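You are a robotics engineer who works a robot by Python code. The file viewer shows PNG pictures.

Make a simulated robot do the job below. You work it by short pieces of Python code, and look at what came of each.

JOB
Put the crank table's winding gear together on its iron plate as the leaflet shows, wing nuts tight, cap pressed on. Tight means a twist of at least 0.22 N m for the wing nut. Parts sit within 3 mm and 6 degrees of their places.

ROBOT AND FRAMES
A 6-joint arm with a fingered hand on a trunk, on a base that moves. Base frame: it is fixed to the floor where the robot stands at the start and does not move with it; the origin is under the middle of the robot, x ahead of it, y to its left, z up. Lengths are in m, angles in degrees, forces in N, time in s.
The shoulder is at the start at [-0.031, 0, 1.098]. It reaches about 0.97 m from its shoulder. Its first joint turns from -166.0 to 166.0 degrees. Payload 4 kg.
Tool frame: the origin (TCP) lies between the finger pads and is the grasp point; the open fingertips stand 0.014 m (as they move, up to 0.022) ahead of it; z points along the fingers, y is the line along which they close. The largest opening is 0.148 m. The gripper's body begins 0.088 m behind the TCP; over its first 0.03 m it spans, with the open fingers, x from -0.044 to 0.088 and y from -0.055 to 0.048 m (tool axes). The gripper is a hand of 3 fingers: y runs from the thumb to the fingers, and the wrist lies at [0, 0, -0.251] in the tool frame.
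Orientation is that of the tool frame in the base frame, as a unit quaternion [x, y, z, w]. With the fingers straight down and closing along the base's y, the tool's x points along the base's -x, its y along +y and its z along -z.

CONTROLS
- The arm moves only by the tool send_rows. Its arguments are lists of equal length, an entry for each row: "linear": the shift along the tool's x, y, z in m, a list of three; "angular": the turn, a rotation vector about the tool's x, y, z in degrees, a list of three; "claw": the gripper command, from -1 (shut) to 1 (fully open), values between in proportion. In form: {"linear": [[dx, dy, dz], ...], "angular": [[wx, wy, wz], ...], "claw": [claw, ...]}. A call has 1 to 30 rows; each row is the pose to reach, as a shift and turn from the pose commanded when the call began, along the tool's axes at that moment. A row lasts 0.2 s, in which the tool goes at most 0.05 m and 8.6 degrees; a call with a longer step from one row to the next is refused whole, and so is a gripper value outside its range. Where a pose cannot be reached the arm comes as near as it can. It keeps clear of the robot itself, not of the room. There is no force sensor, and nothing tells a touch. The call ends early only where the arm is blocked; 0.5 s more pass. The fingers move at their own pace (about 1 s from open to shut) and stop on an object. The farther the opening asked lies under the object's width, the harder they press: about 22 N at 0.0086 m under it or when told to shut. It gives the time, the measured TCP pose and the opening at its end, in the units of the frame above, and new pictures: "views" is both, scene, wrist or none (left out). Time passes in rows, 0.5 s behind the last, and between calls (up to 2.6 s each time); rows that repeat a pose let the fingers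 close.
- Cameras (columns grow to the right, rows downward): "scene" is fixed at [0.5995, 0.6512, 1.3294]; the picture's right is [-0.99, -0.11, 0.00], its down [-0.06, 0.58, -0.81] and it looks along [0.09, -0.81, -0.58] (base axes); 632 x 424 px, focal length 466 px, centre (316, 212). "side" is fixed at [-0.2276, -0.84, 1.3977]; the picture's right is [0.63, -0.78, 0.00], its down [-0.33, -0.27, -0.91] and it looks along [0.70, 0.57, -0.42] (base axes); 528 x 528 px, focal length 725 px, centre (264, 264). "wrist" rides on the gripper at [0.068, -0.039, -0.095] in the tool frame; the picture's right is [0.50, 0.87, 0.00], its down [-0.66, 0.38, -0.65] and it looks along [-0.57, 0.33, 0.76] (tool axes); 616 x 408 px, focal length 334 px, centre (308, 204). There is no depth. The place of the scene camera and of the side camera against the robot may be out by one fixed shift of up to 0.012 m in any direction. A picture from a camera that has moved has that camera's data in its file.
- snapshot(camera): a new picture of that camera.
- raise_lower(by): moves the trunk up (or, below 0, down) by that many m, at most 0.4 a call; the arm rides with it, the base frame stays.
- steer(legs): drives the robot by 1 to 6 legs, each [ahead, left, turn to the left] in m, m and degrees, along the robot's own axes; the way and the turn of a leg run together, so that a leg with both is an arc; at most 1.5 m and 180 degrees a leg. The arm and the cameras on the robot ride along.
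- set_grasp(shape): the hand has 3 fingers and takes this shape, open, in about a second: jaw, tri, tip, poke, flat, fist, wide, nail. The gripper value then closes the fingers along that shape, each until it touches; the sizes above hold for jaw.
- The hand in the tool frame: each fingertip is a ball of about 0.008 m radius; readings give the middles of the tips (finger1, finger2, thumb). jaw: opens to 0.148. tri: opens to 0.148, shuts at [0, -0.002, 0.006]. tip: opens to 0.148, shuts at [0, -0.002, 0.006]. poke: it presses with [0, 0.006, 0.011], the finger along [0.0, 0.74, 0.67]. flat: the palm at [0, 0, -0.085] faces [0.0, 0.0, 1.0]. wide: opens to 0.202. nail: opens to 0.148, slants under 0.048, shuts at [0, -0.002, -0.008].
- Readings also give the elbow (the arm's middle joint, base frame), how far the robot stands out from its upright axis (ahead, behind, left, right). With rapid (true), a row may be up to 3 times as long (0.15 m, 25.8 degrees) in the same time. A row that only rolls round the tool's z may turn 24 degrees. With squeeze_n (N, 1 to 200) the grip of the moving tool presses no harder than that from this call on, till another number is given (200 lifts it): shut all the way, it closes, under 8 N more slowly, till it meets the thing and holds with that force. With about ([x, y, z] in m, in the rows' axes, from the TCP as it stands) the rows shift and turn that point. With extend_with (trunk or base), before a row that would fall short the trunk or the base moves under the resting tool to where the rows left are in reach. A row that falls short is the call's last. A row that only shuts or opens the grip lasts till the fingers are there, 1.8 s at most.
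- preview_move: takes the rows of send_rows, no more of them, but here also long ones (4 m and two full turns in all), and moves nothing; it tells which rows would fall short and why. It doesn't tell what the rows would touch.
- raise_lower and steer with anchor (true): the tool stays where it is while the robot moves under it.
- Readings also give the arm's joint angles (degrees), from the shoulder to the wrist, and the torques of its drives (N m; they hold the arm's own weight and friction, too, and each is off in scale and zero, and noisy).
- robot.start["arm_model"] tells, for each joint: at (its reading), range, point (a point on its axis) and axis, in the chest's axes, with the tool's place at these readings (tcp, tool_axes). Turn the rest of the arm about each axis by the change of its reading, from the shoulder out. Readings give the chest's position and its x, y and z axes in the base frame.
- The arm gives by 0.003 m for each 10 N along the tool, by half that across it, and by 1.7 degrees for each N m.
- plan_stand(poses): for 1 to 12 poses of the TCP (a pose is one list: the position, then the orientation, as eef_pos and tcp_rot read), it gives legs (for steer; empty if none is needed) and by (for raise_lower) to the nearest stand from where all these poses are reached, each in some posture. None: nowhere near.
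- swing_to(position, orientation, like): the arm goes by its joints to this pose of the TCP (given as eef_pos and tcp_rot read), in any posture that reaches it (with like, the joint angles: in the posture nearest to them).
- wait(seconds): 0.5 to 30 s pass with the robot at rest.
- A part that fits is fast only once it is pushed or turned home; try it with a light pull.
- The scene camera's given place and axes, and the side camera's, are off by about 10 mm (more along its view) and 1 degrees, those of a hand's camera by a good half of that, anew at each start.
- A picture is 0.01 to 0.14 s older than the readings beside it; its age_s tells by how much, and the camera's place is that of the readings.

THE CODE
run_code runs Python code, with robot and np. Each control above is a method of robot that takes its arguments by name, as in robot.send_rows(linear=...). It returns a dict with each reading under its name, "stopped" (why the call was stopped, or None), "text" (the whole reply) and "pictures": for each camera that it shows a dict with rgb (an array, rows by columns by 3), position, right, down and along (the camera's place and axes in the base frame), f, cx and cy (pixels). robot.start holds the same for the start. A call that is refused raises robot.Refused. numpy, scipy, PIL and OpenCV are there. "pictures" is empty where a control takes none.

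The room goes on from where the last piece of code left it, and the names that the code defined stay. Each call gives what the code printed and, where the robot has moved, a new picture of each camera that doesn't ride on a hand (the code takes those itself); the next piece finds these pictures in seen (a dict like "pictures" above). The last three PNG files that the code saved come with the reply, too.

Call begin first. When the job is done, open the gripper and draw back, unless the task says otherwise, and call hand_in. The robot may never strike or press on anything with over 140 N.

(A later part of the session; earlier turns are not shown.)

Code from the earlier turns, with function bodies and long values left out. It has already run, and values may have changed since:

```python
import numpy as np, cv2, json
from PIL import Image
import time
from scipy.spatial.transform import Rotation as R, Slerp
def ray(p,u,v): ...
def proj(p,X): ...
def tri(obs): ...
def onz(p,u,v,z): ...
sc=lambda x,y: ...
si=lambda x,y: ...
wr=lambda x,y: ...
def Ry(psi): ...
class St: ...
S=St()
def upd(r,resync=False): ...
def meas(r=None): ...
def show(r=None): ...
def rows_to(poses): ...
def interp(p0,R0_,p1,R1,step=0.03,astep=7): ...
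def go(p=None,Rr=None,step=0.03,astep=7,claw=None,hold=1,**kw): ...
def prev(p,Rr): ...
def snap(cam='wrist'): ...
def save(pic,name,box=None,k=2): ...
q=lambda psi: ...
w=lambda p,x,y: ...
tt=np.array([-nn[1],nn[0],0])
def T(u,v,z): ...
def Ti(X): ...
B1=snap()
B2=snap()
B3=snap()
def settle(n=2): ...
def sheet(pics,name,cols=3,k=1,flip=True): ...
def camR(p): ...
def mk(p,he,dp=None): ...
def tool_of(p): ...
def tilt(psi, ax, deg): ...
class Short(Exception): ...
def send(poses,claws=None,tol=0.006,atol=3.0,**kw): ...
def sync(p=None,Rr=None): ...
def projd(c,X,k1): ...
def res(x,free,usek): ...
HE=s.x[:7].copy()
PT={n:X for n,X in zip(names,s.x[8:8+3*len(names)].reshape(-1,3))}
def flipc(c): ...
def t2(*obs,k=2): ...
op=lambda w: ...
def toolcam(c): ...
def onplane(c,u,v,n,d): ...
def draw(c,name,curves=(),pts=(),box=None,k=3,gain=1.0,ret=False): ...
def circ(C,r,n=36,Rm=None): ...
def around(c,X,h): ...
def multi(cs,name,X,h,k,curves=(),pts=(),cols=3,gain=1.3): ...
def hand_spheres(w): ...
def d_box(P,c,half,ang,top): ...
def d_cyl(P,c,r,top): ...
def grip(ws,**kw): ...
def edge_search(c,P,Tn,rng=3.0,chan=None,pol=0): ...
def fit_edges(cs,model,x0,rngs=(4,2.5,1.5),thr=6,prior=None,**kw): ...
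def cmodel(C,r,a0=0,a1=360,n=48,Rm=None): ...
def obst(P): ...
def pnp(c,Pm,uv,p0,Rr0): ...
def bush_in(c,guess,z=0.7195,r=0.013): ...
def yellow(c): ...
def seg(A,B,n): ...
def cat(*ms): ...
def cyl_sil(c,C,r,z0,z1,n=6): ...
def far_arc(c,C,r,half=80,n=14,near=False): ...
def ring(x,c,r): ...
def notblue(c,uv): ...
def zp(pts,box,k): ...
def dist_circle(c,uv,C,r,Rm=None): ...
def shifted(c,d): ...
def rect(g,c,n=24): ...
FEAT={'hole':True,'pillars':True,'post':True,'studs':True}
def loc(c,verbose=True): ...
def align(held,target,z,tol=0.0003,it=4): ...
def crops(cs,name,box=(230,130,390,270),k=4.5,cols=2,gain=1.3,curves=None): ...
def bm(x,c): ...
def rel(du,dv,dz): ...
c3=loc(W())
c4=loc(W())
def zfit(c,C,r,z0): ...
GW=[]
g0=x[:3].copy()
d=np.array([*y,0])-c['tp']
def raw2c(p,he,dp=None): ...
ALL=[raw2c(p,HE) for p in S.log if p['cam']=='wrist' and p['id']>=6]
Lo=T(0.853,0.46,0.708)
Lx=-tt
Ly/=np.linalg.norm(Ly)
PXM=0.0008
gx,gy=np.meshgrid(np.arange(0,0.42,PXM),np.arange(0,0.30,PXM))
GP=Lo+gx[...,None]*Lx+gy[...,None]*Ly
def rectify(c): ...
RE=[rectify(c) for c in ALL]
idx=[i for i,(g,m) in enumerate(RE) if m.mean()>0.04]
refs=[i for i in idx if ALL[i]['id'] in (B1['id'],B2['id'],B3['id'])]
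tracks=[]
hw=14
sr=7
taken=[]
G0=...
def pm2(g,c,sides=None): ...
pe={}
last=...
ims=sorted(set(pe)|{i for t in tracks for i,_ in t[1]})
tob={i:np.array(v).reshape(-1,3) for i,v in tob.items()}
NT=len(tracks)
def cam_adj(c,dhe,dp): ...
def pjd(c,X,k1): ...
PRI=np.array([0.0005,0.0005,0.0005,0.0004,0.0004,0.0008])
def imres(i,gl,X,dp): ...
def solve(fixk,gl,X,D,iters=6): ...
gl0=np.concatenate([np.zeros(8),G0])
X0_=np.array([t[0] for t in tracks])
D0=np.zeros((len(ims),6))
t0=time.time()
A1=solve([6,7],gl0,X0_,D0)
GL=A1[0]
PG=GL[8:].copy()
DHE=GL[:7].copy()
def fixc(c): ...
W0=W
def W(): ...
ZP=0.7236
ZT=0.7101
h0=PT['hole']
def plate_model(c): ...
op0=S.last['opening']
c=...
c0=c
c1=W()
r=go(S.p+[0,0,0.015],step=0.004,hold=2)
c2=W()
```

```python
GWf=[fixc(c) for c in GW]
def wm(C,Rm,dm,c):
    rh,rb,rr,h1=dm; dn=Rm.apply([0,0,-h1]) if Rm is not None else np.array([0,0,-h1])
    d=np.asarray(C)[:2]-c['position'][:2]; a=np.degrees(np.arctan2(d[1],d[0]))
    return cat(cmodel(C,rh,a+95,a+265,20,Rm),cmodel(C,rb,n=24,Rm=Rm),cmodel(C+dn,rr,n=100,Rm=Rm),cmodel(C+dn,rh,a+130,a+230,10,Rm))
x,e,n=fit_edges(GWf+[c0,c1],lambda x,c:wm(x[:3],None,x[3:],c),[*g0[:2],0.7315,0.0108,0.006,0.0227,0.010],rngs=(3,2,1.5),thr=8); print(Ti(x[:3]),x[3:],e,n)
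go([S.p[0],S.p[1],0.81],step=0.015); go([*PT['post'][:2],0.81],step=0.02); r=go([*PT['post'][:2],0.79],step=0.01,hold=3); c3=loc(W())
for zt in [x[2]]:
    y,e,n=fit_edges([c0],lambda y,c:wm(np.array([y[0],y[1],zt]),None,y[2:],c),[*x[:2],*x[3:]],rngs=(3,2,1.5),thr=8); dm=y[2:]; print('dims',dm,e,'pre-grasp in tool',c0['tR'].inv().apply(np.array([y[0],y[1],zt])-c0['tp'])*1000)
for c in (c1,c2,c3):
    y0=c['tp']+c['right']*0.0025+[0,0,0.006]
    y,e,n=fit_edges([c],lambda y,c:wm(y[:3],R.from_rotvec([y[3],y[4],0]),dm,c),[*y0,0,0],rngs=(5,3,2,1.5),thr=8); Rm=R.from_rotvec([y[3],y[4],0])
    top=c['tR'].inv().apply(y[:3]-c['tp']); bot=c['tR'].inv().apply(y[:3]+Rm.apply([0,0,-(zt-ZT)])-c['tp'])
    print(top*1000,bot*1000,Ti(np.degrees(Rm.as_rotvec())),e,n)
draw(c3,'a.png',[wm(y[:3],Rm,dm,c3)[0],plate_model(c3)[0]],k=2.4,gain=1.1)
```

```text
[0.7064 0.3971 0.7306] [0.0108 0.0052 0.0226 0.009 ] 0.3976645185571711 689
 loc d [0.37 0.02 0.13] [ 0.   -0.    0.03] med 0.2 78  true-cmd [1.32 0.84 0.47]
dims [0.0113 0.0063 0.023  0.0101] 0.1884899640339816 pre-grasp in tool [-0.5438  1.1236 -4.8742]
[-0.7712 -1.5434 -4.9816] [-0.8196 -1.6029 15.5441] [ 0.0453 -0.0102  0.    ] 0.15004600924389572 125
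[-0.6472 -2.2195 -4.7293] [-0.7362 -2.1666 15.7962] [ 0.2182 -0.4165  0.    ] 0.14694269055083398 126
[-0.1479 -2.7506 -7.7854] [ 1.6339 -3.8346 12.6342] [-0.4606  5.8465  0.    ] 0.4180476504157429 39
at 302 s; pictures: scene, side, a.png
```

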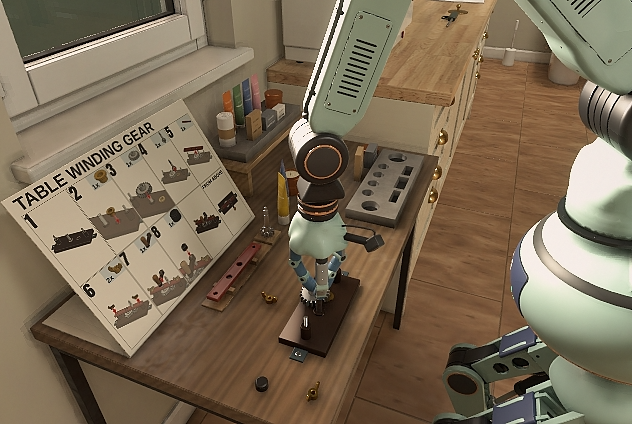

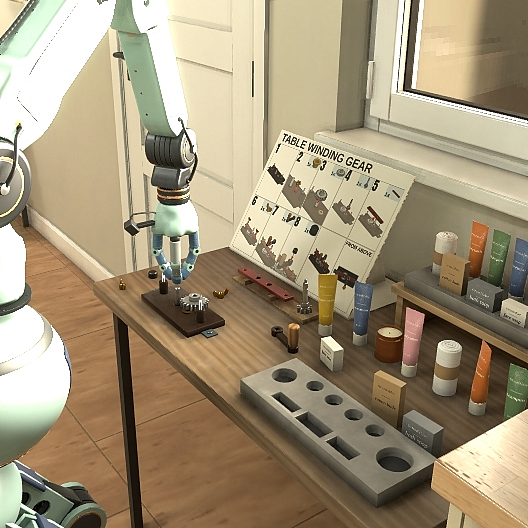

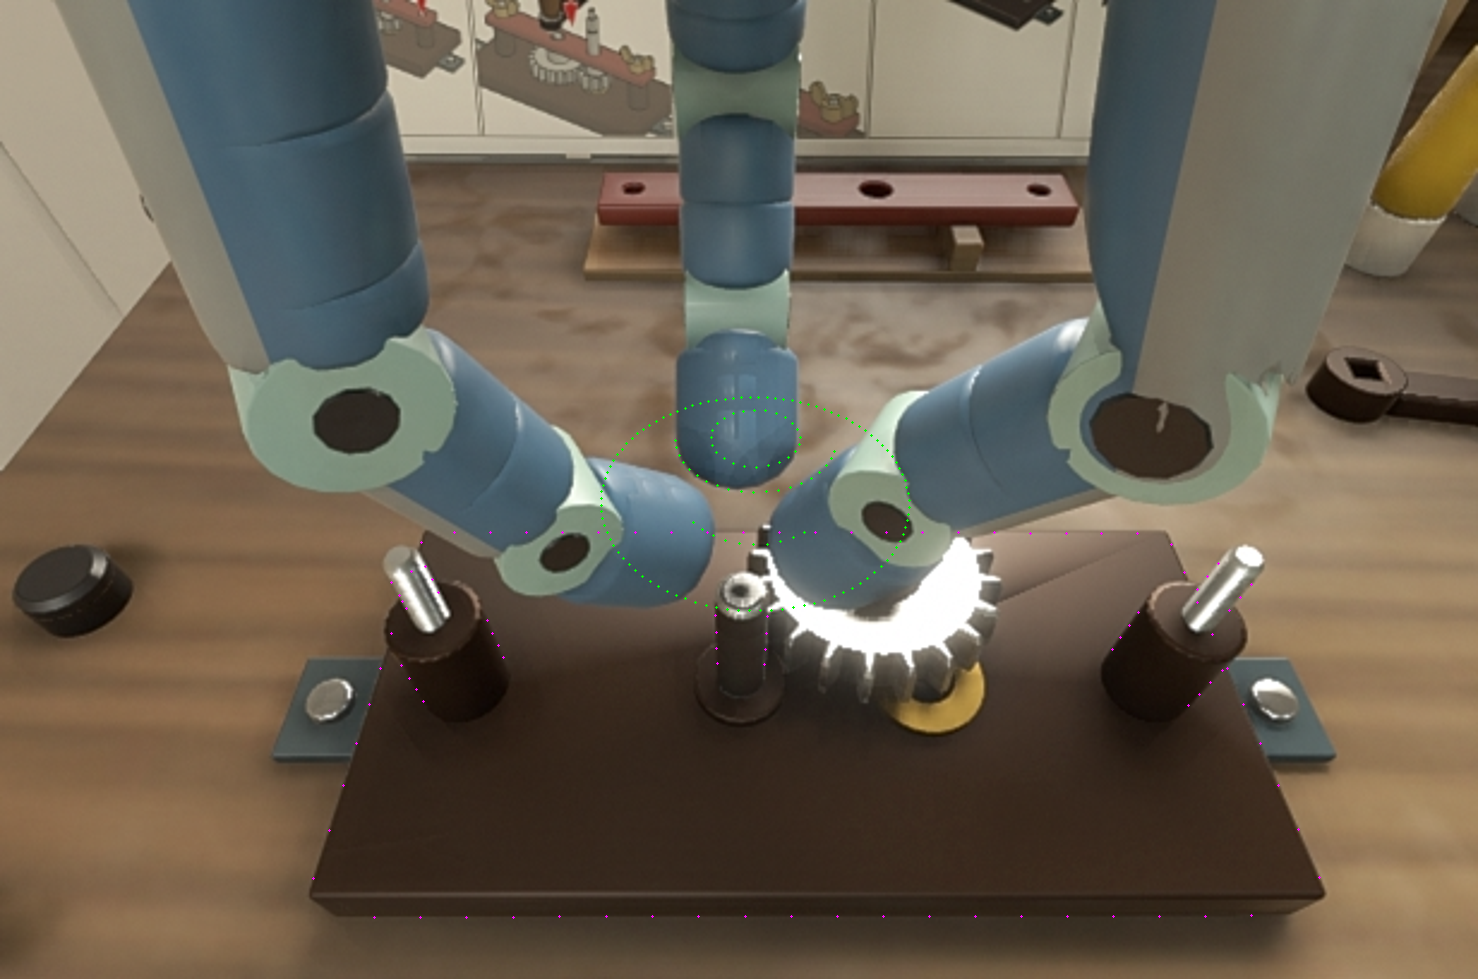

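```python
print(r['opening'],r['fingertips'])
go([S.p[0],S.p[1],0.81],claw=op(0.1),hold=3)
GW2=[]
go(T(0.62,0.225,0.805),-45.5,hold=3); GW2.append(loc(W()))
go(T(0.635,0.24,0.805),-135.5,astep=8,hold=3); GW2.append(loc(W()))
go(T(0.655,0.225,0.805),-225.5,astep=8,hold=3); GW2.append(loc(W()))
go(T(0.665,0.2254,0.795),tilt(-225.5,'p',-25),astep=6,hold=3); GW2.append(loc(W())); show()
go(T(0.655,0.225,0.81),-225.5,astep=6)
multi(GW2,'a.png',T(0.635,0.225,0.735),110,3.2,cols=2,gain=1.3)
```

```text
0.0129 [[0.0114, 0.0075, 0.0062], [-0.0118, 0.0051, 0.0052], [-0.0001, -0.0168, 0.0061]]
 loc d [ 0.2  -0.12 -0.23] [-0.01  0.    0.04] med 0.21 57  true-cmd [1.51 0.92 0.38]
 loc d [ 0.07 -0.04  0.12] [-0.01 -0.    0.03] med 0.21 52  true-cmd [0.38 1.16 0.8 ]
 loc d [-1.41  0.65  0.79] [0.02 0.   0.04] med 0.18 67  true-cmd [0.24 1.73 0.35]
 loc d [-1.24 -0.33  1.  ] [ 0.02 -0.    0.03] med 0.23 66  true-cmd [-0.47  1.67  0.55]
t 311.6 pos [0.7002 0.0394 0.7955] err mm [-0.8 -0.1  0.5] rot err [0.1  0.13 0.03] open 0.0991 stopped None
  q [-13.8, 46.1, 0.0, 90.3, 4.5, 59.4, 130.9] tau [-1.23, -21.13, 1.59, -2.67, -0.2, 0.15, 0.2]
at 313 s; pictures: scene, side, a.png
```

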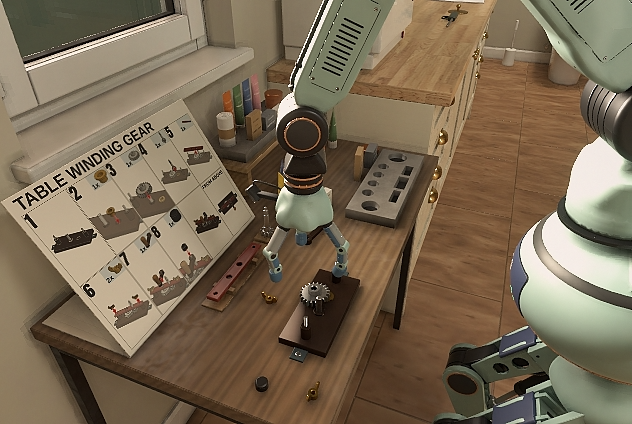

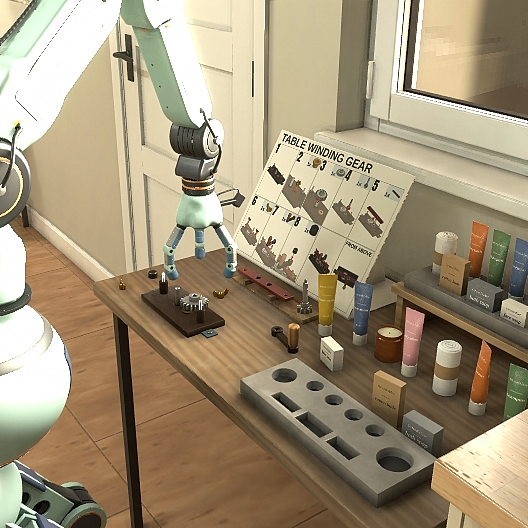

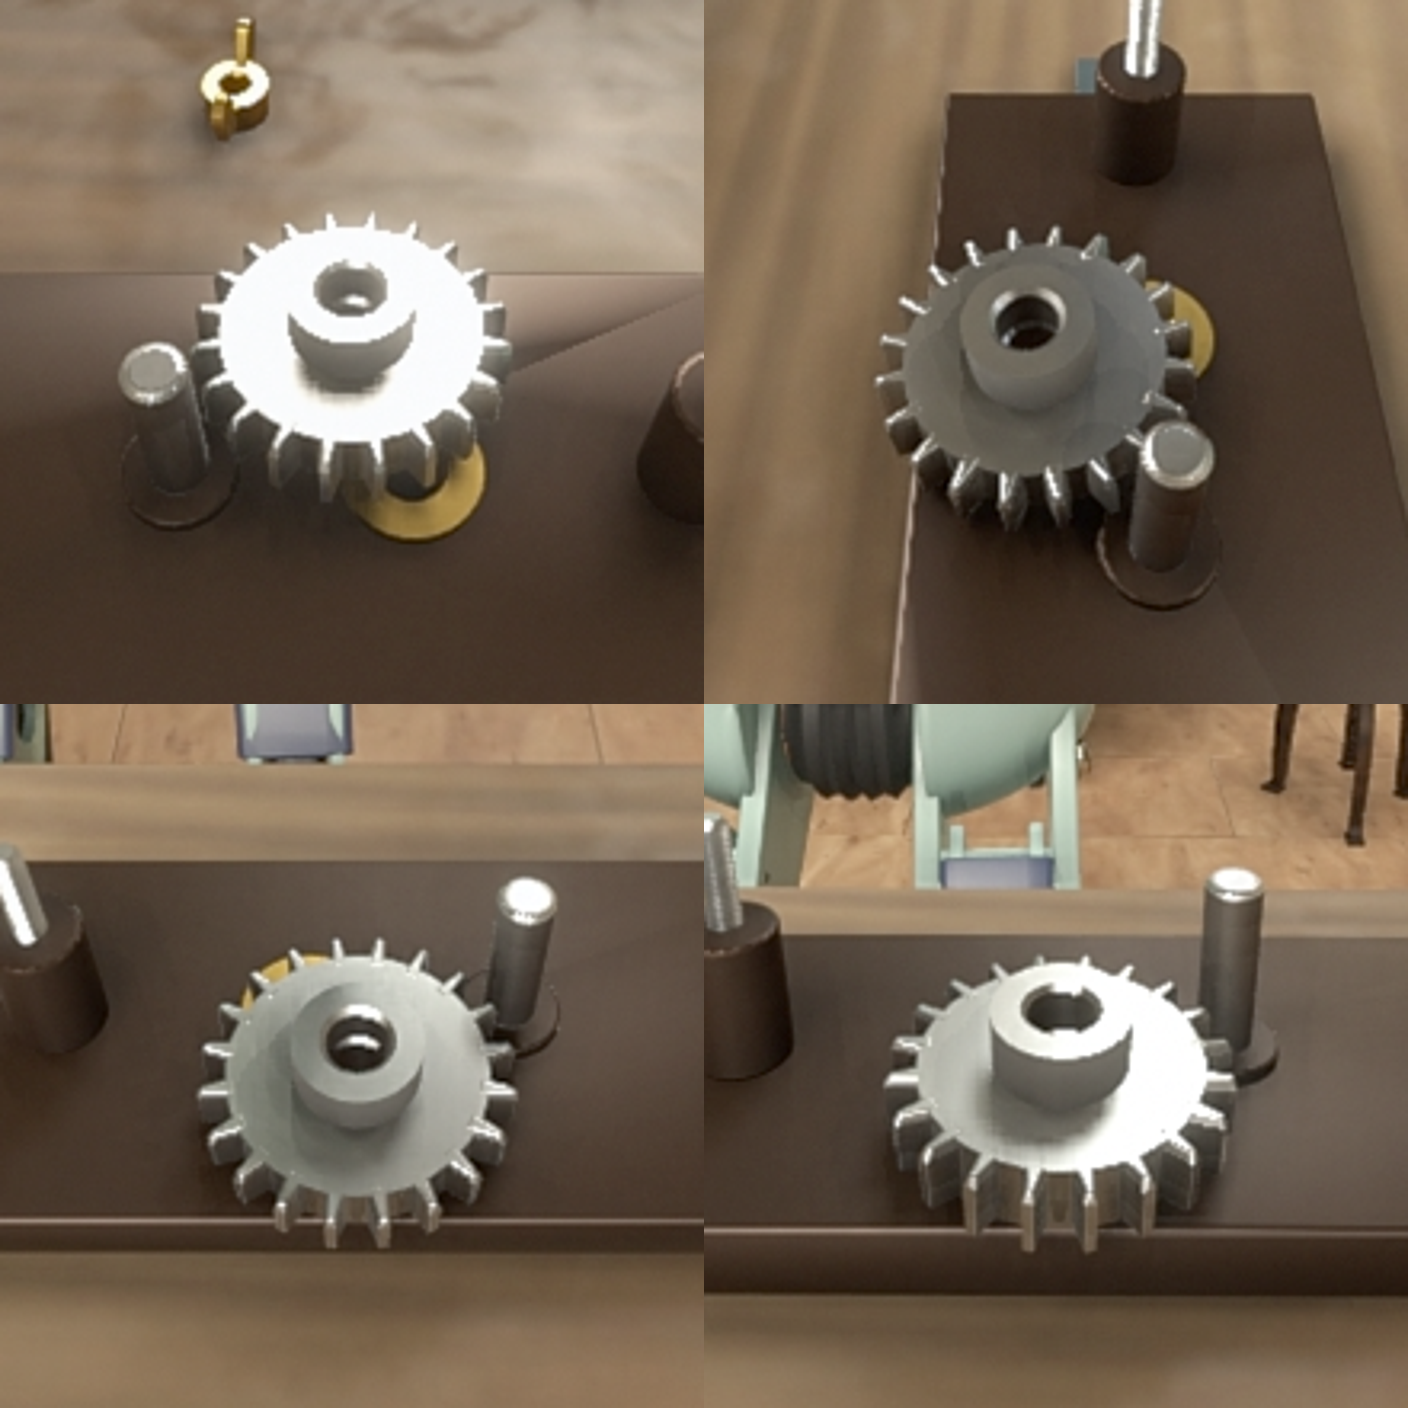

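```python
ob=[]
for c,(px,py) in zip(GW2,[(350,289),(1029-704,318),(358,1037-704),(1063-704,1006-704)]):
    b=around(c,T(0.635,0.225,0.735),110); ob.append((c,*zp([(px,py)],b,3.2)[0]))
X,e=tri(ob); print(Ti(X),e)
y,e,n=fit_edges(GW2,lambda y,c:wm(y[:3],R.from_rotvec([y[3],y[4],0]),dm,c),[*X,*(tt*0.07)[:2]],rngs=(4,3,2,1.5),thr=8); Rw=R.from_rotvec([y[3],y[4],0]); gw=y[:3]
print(Ti(gw),'axis',Ti(Rw.apply([0,0,1.])),e,n)
multi(GW2,'b.png',T(0.635,0.225,0.735),110,3.2,[circ(gw,dm[0],36,Rw),circ(gw+Rw.apply([0,0,-dm[3]]),dm[2],36,Rw)],cols=2,gain=1.3)
go(T(0.64,0.225,0.82),-135.5,astep=8); go(T(0.64,0.225,0.82),-100.5,astep=8)
r=upd(robot.set_grasp(shape='nail')); S.claw=1
r=go(claw=op(0.034),hold=3); print(r['opening'],r['fingertips']); c=W()
sd=snap('side'); scn=snap('scene')
tc=toolcam(c); draw(tc,'a.png',[circ(np.array(t),0.008,36,R.from_matrix(np.stack([tc['right'],tc['down'],tc['along']],1))) for t in c['tips']],box=(100,50,516,330),k=3.3)
im=np.hstack([np.array(Image.fromarray(sd['rgb'][200:300,145:245]).resize((800,800),Image.LANCZOS)),np.array(Image.fromarray(scn['rgb'][200:300,265:365]).resize((800,800),Image.LANCZOS))])
Image.fromarray(im).save('c.png')
```

```text
[0.6395 0.2258 0.7483] [array([-0.1, -0. ]), array([ 0.2, -0.3]), array([0.2, 0.3]), array([-0.1,  0. ])]
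[0.6398 0.2257 0.7486] axis [ 0.0937 -0.0114  0.9955] 0.43075304220536703 483
0.034 [[0.0209, 0.0118, -0.0081], [-0.0212, 0.0122, -0.008], [-0.0005, -0.0254, -0.0074]]
at 321 s; pictures: scene, side, b.png, a.png, c.png
```

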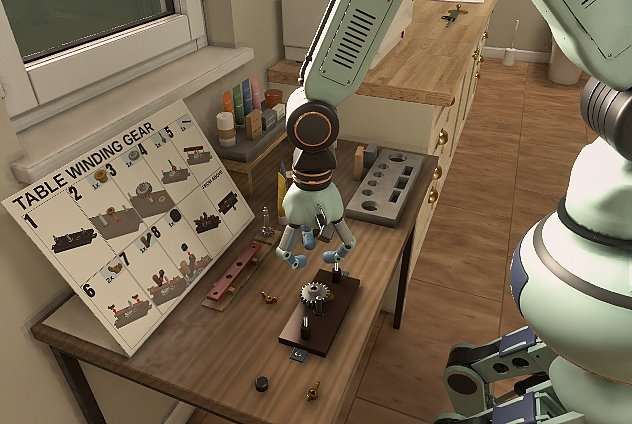

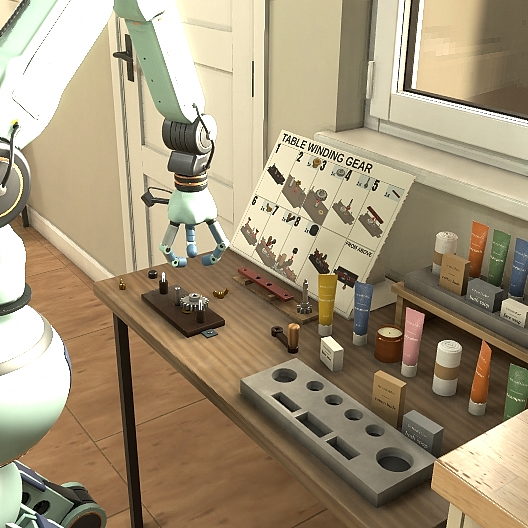

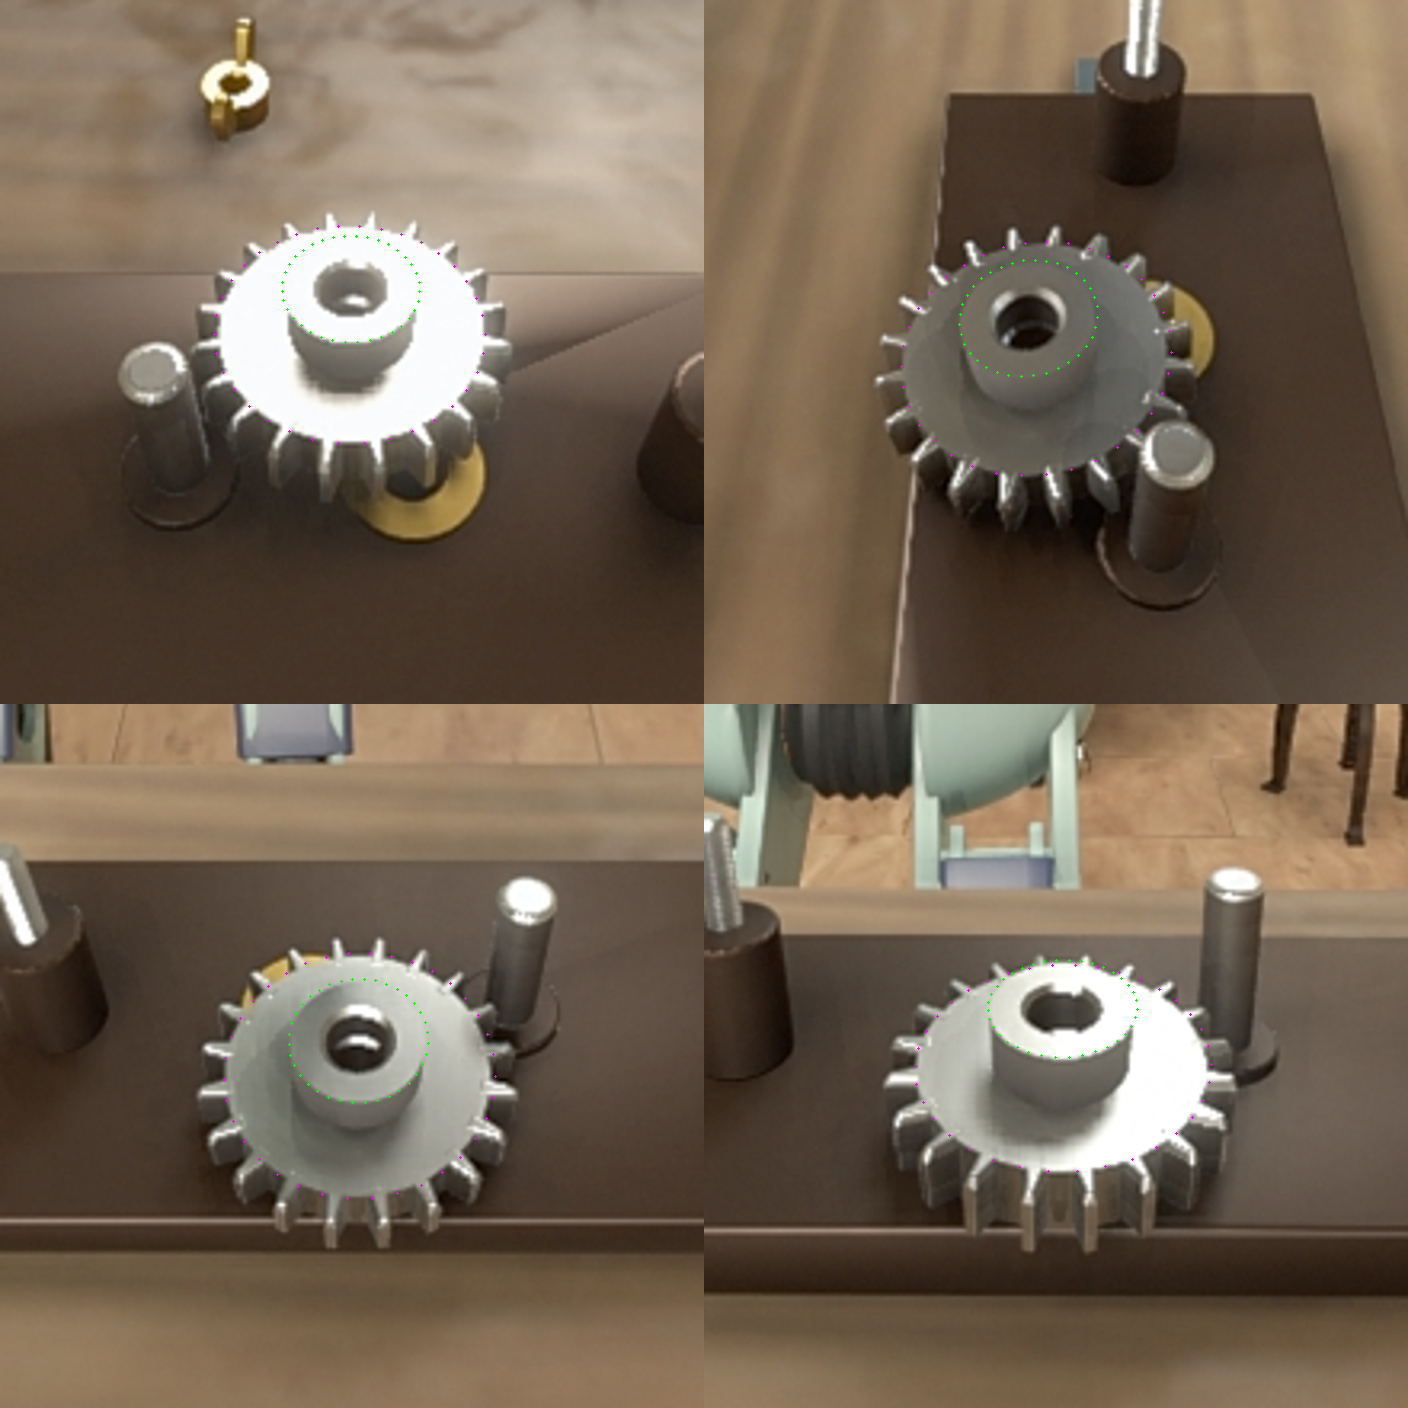

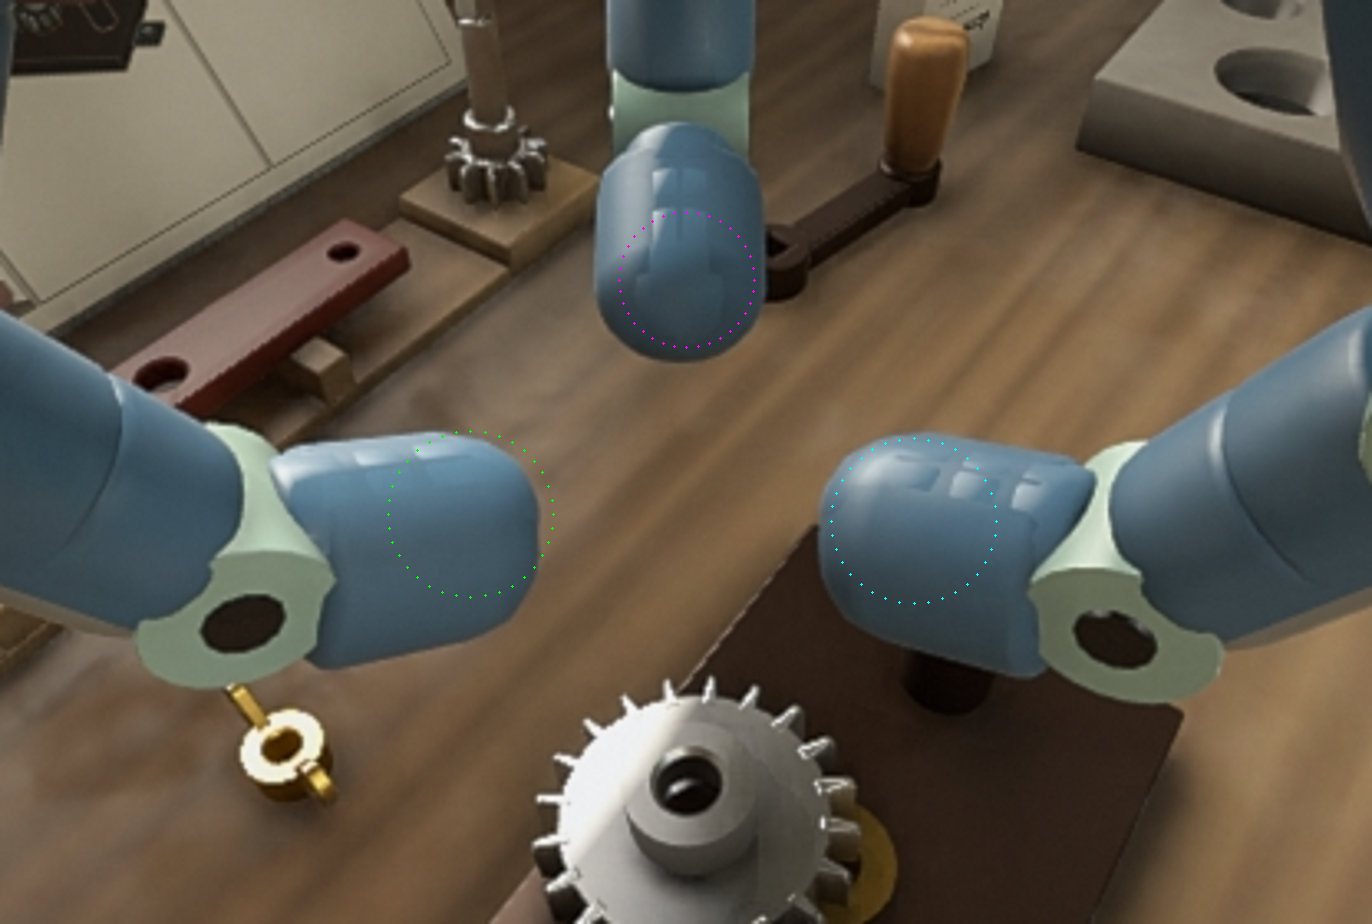

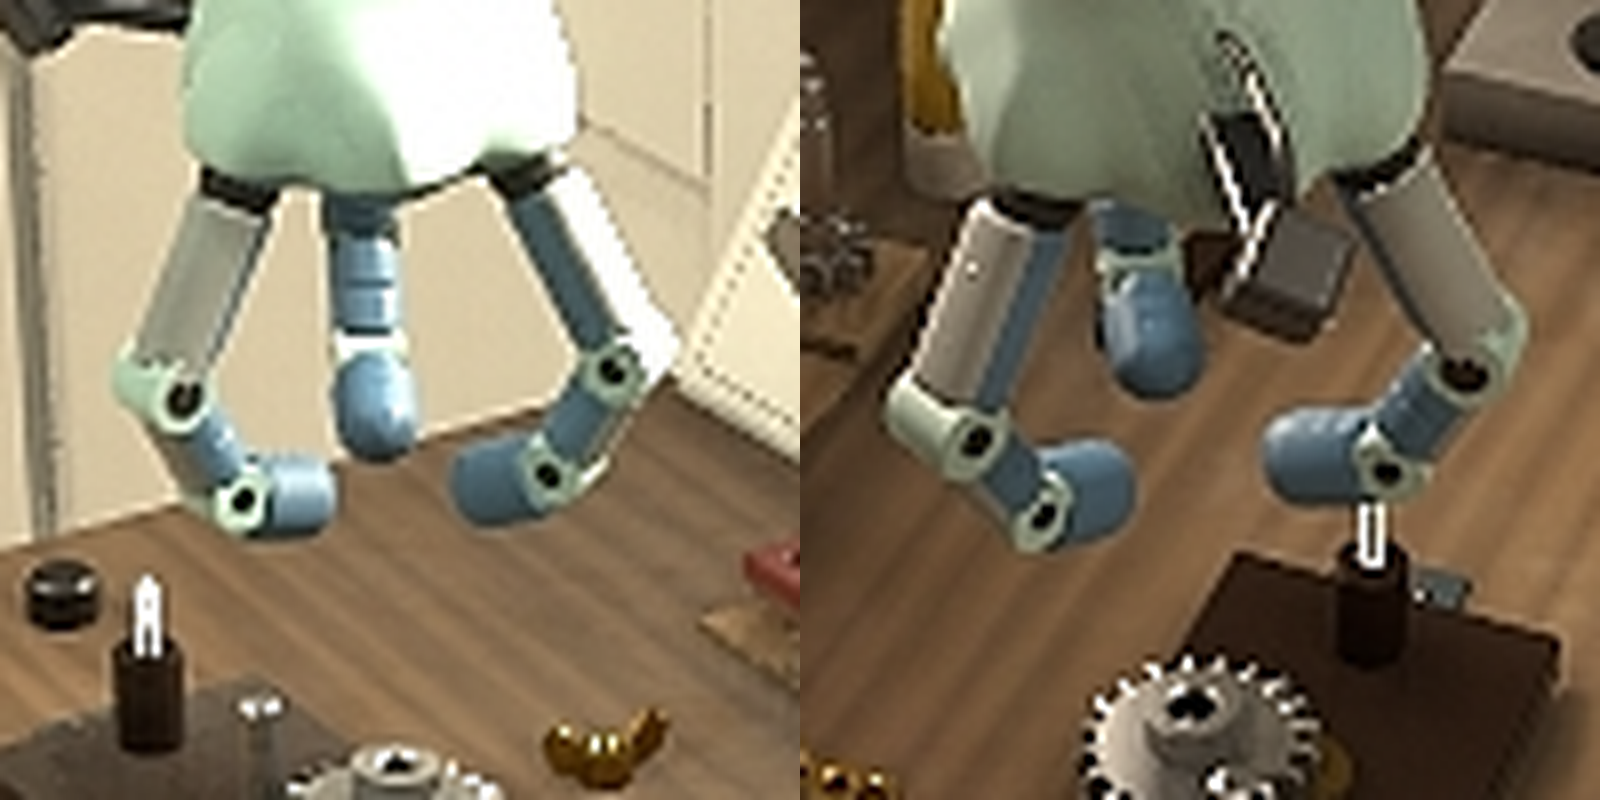

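```python
r=upd(robot.set_grasp(shape='jaw')); S.claw=1
axw=Rw.apply([0,0,1.]); Rg=Rw*Ry(-80.5); pg=gw-0.009*axw
go(pg+axw*0.06,Rg,claw=op(0.070),hold=3); go(pg+axw*0.02,step=0.008,hold=2); c=loc(W())
e=(pg+axw*0.02)-c['tp']; print(Ti(e)*1000); e[2]=0; pg2=pg+e
op0=S.last['opening']
for h_ in [0.008,0.004,0.002,0.0,-0.001]:
    r=go(pg2+axw*h_,step=0.004,hold=1); c=loc(W()); print(h_,r['opening'],np.round(Ti(c['tp']-pg)*1000,1),r['joint torques'][1])
    if abs(r['opening']-op0)>0.00015: break
c0=c; save(c0,'a.png')
```

```text
loc d [ 0.6  -0.41 -0.86] [-0.18  0.   -0.  ] med 0.33 49  true-cmd [0.14 1.15 0.75]
[-0.1365 -1.1483 -0.7513]
 loc d [ 0.32  1.17 -0.07] [-0.01  0.01  0.02] med 0.21 52  true-cmd [ 0.27  1.72 -0.25]
0.008 0.0696 [0.9 0.5 7.7] -19.41
 loc d [-0.15  0.06 -1.24] [ 0.    0.01 -0.15] med 0.26 54  true-cmd [ 0.59  1.7  -0.31]
0.004 0.0696 [0.8 0.5 3.7] -18.67
 loc d [-0.14 -0.2  -0.11] [-0.17  0.02  0.  ] med 0.24 47  true-cmd [-0.22  1.18 -0.1 ]
0.002 0.0696 [-0.2  0.   1.9] -18.39
 loc d [ 0.41  0.32 -1.07] [-0.    0.   -0.03] med 0.24 42  true-cmd [ 0.4   0.2  -0.05]
0.0 0.0696 [ 0.3 -1.  -0. ] -18.21
 loc d [-0.23  0.33 -0.15] [ 0.01  0.01 -0.05] med 0.24 49  true-cmd [0.2  1.18 1.03]
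-0.001 0.0696 [-0.  0.  0.] -18.27
at 329 s; pictures: scene, side, a.png
```

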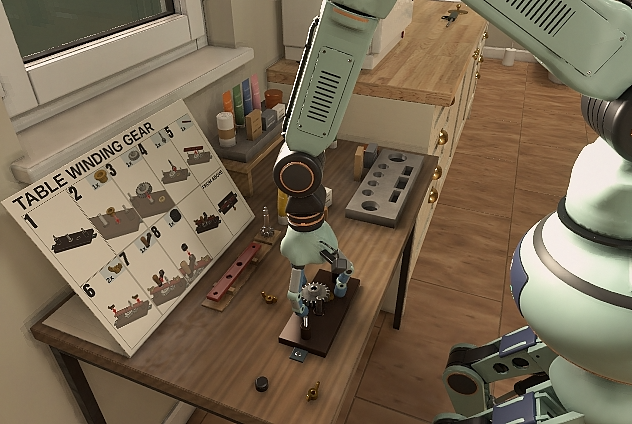

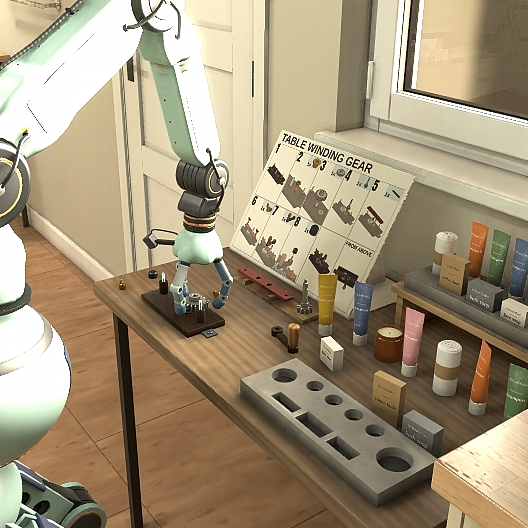

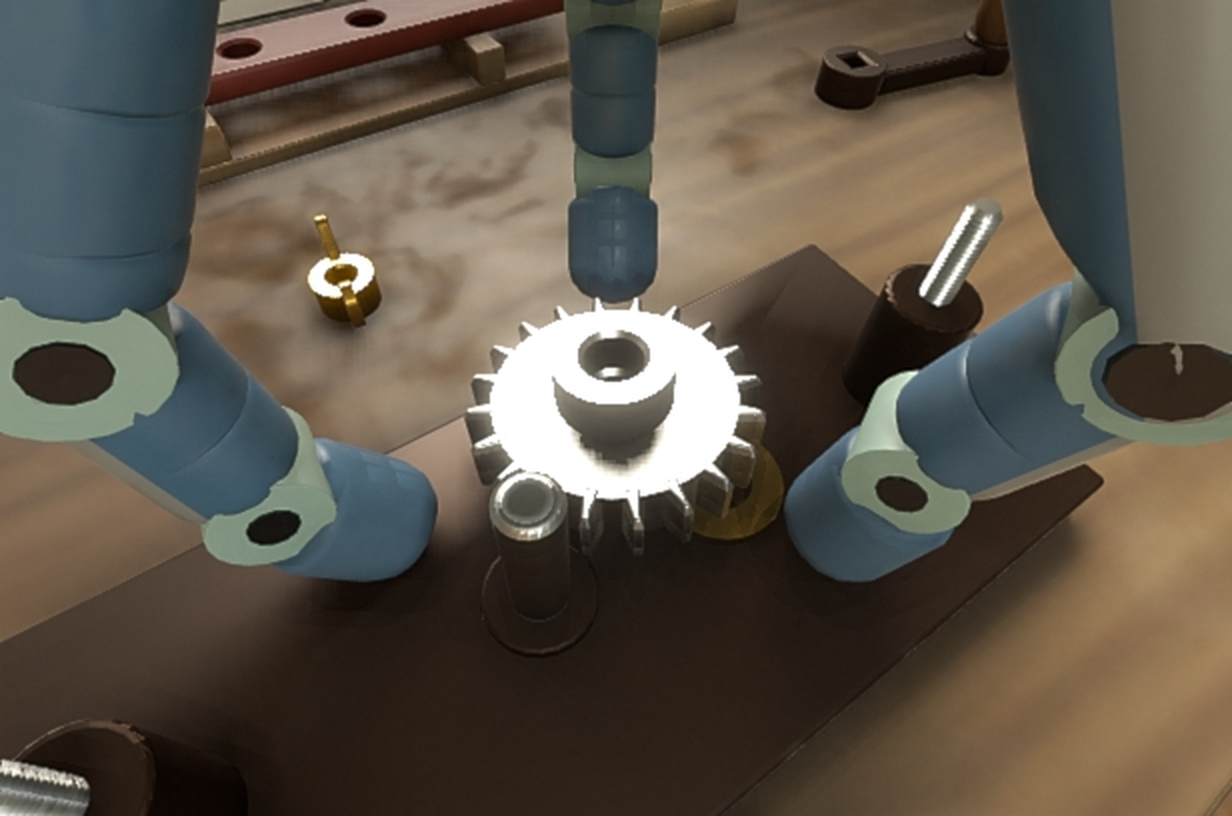

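```python
def wheel_in_hand(c,g):
    tc=toolcam(c)
    Rf=R.from_rotvec([np.pi,0,0]); tcf=dict(tc)
    for k in ('position','right','down','along'): tcf[k]=Rf.apply(tc[k])
    y,e,n=fit_edges([tcf],lambda y,c:wm(y[:3],R.from_rotvec([y[3],y[4],0]),dm,c),[*Rf.apply(g),0,0],rngs=(5,3,2,1.5),thr=8); Rm=R.from_rotvec([y[3],y[4],0])
    top=Rf.apply(y[:3]); bot=Rf.apply(y[:3]+Rm.apply([0,0,-0.022])); print('  top',np.round(top*1000,2),'bot',np.round(bot*1000,2),'tilt',np.round(np.degrees(y[3:]),1),round(e,2),n); return top,bot
top,bot=wheel_in_hand(c0,[0,0,-0.009])
r=grip([0.064,0.06,0.056,0.05,0.04,0.0,0,0],squeeze_n=14); print(r['opening'],r['fingertips']); c1=W(); top,bot=wheel_in_hand(c1,top)
r=go(S.p+[0,0,0.007],step=0.003,hold=2); print(r['opening'],r['fingertips']); c2=W(); top,bot=wheel_in_hand(c2,top)
for i in range(3):
    r=upd(robot.wait(seconds=3)); print(r['opening'],r['fingertips']); c3=W(); top,bot=wheel_in_hand(c3,top)
crops([c0,c1,c2,c3],'a.png',box=(180,100,440,300),k=2.8,gain=1.1)
```

```text
top [-1.17  1.02 -7.39] bot [-1.68  0.92 14.6 ] tilt [0.3 1.3] 0.17 136
0.0522 [[0.0269, 0.0158, 0.0055], [-0.0279, 0.016, 0.005], [-0.0001, -0.0316, 0.0049]]
  top [-2.35  0.3  -7.83] bot [-2.86  0.26 14.17] tilt [0.1 1.3] 0.15 139
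0.0516 [[0.026, 0.016, 0.0053], [-0.0294, 0.0165, 0.0048], [-0.0001, -0.0316, 0.0049]]
  top [-2.55  0.47 -7.73] bot [-2.95  0.41 14.27] tilt [0.1 1.1] 0.17 138
0.0516 [[0.026, 0.016, 0.0053], [-0.0294, 0.0165, 0.0048], [-0.0001, -0.0316, 0.0049]]
  top [-2.55  0.47 -7.72] bot [-2.95  0.41 14.28] tilt [0.2 1. ] 0.17 140
0.0522 [[0.026, 0.016, 0.0053], [-0.0291, 0.0164, 0.0053], [-0.0001, -0.0316, 0.0049]]
  top [-2.56  0.72 -7.69] bot [-3.01  0.57 14.3 ] tilt [0.4 1.2] 0.18 139
0.0516 [[0.026, 0.016, 0.0053], [-0.0291, 0.0164, 0.0053], [-0.0001, -0.0316, 0.0049]]
  top [-2.27  0.92 -7.56] bot [-2.88  0.83 14.43] tilt [0.2 1.6] 0.16 138
at 342 s; pictures: scene, side, a.png
```

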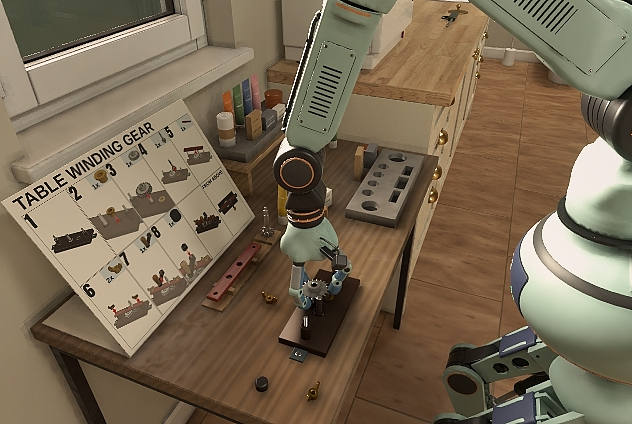

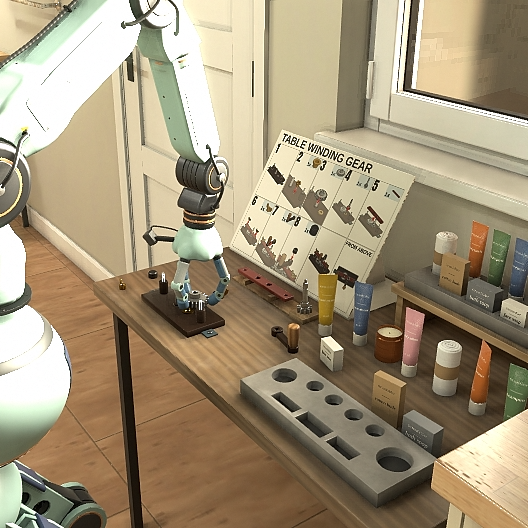

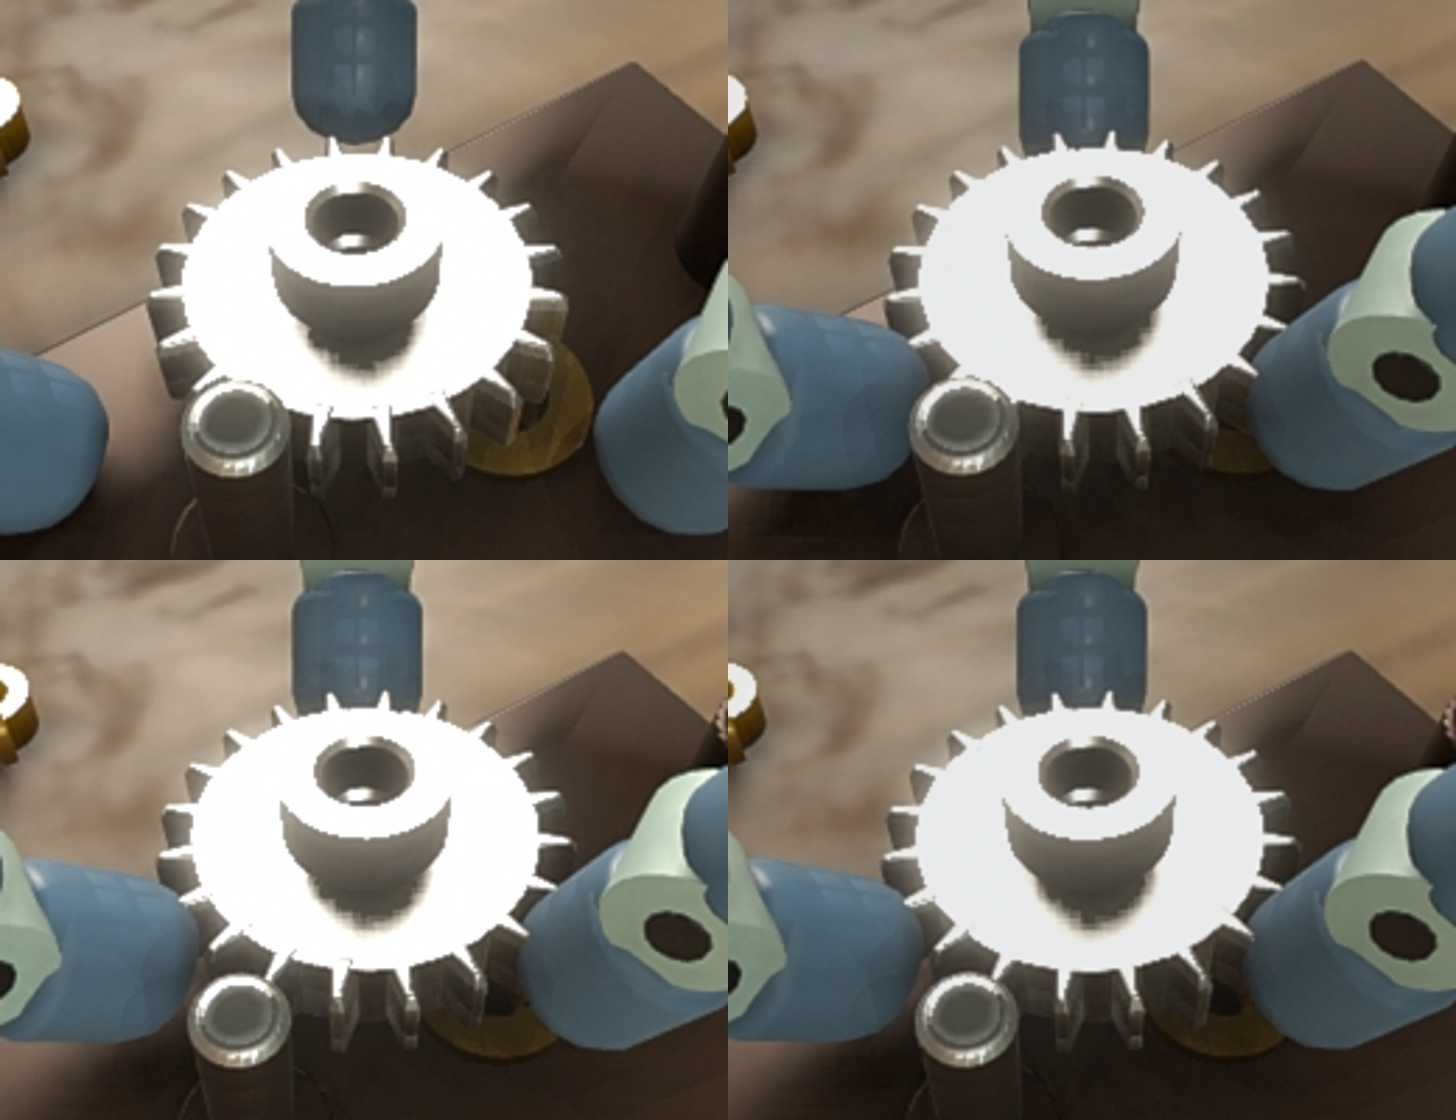

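```python
dm=dm*0.982; top,bot=wheel_in_hand(c3,top-[-0.0012,0.0007,0.0016])
go(S.p+[0.002,-0.002,0.01],step=0.005); go([S.p[0],S.p[1],0.779],-90,step=0.006,astep=3)
go([*(PT['post']-Ry(-105.5).apply(bot))[:2],0.779],-105.5,step=0.008,astep=3,hold=2)
c=loc(W()); top,bot=wheel_in_hand(c,top)
e=PT['post']-(c['tp']+c['tR'].apply(bot)); print(Ti(e)*1000); e[2]=0
go(S.p+e+[0,0,-0.006],step=0.003,hold=2); c=loc(W()); top,bot=wheel_in_hand(c,top); e=PT['post']-(c['tp']+c['tR'].apply(bot)); print(Ti(e)*1000)
draw(c,'a.png',[plate_model(c)[0],circ(PT['post'],0.005)],k=2,gain=1.2)
```

```text
top [-0.96  0.16 -9.03] bot [-1.58  0.07 12.96] tilt [0.2 1.6] 0.16 138
 loc d [ 0.55 -0.68  0.42] [-0.02 -0.   -0.02] med 0.32 48  true-cmd [-0.1   1.48 -0.07]
  top [-1.16  0.22 -8.92] bot [-1.53  0.17 13.08] tilt [0.1 1. ] 0.22 107
[ 0.0411 -1.5143 -8.8525]
 loc d [ 0.03 -0.39 -0.22] [-0.02  0.01 -0.  ] med 0.27 45  true-cmd [ 0.34  0.94 -0.21]
  top [-1.14  0.2  -8.96] bot [-1.49  0.13 13.04] tilt [0.2 0.9] 0.2 112
[-0.4282  0.4922 -2.7495]
at 347 s; pictures: scene, side, a.png
```

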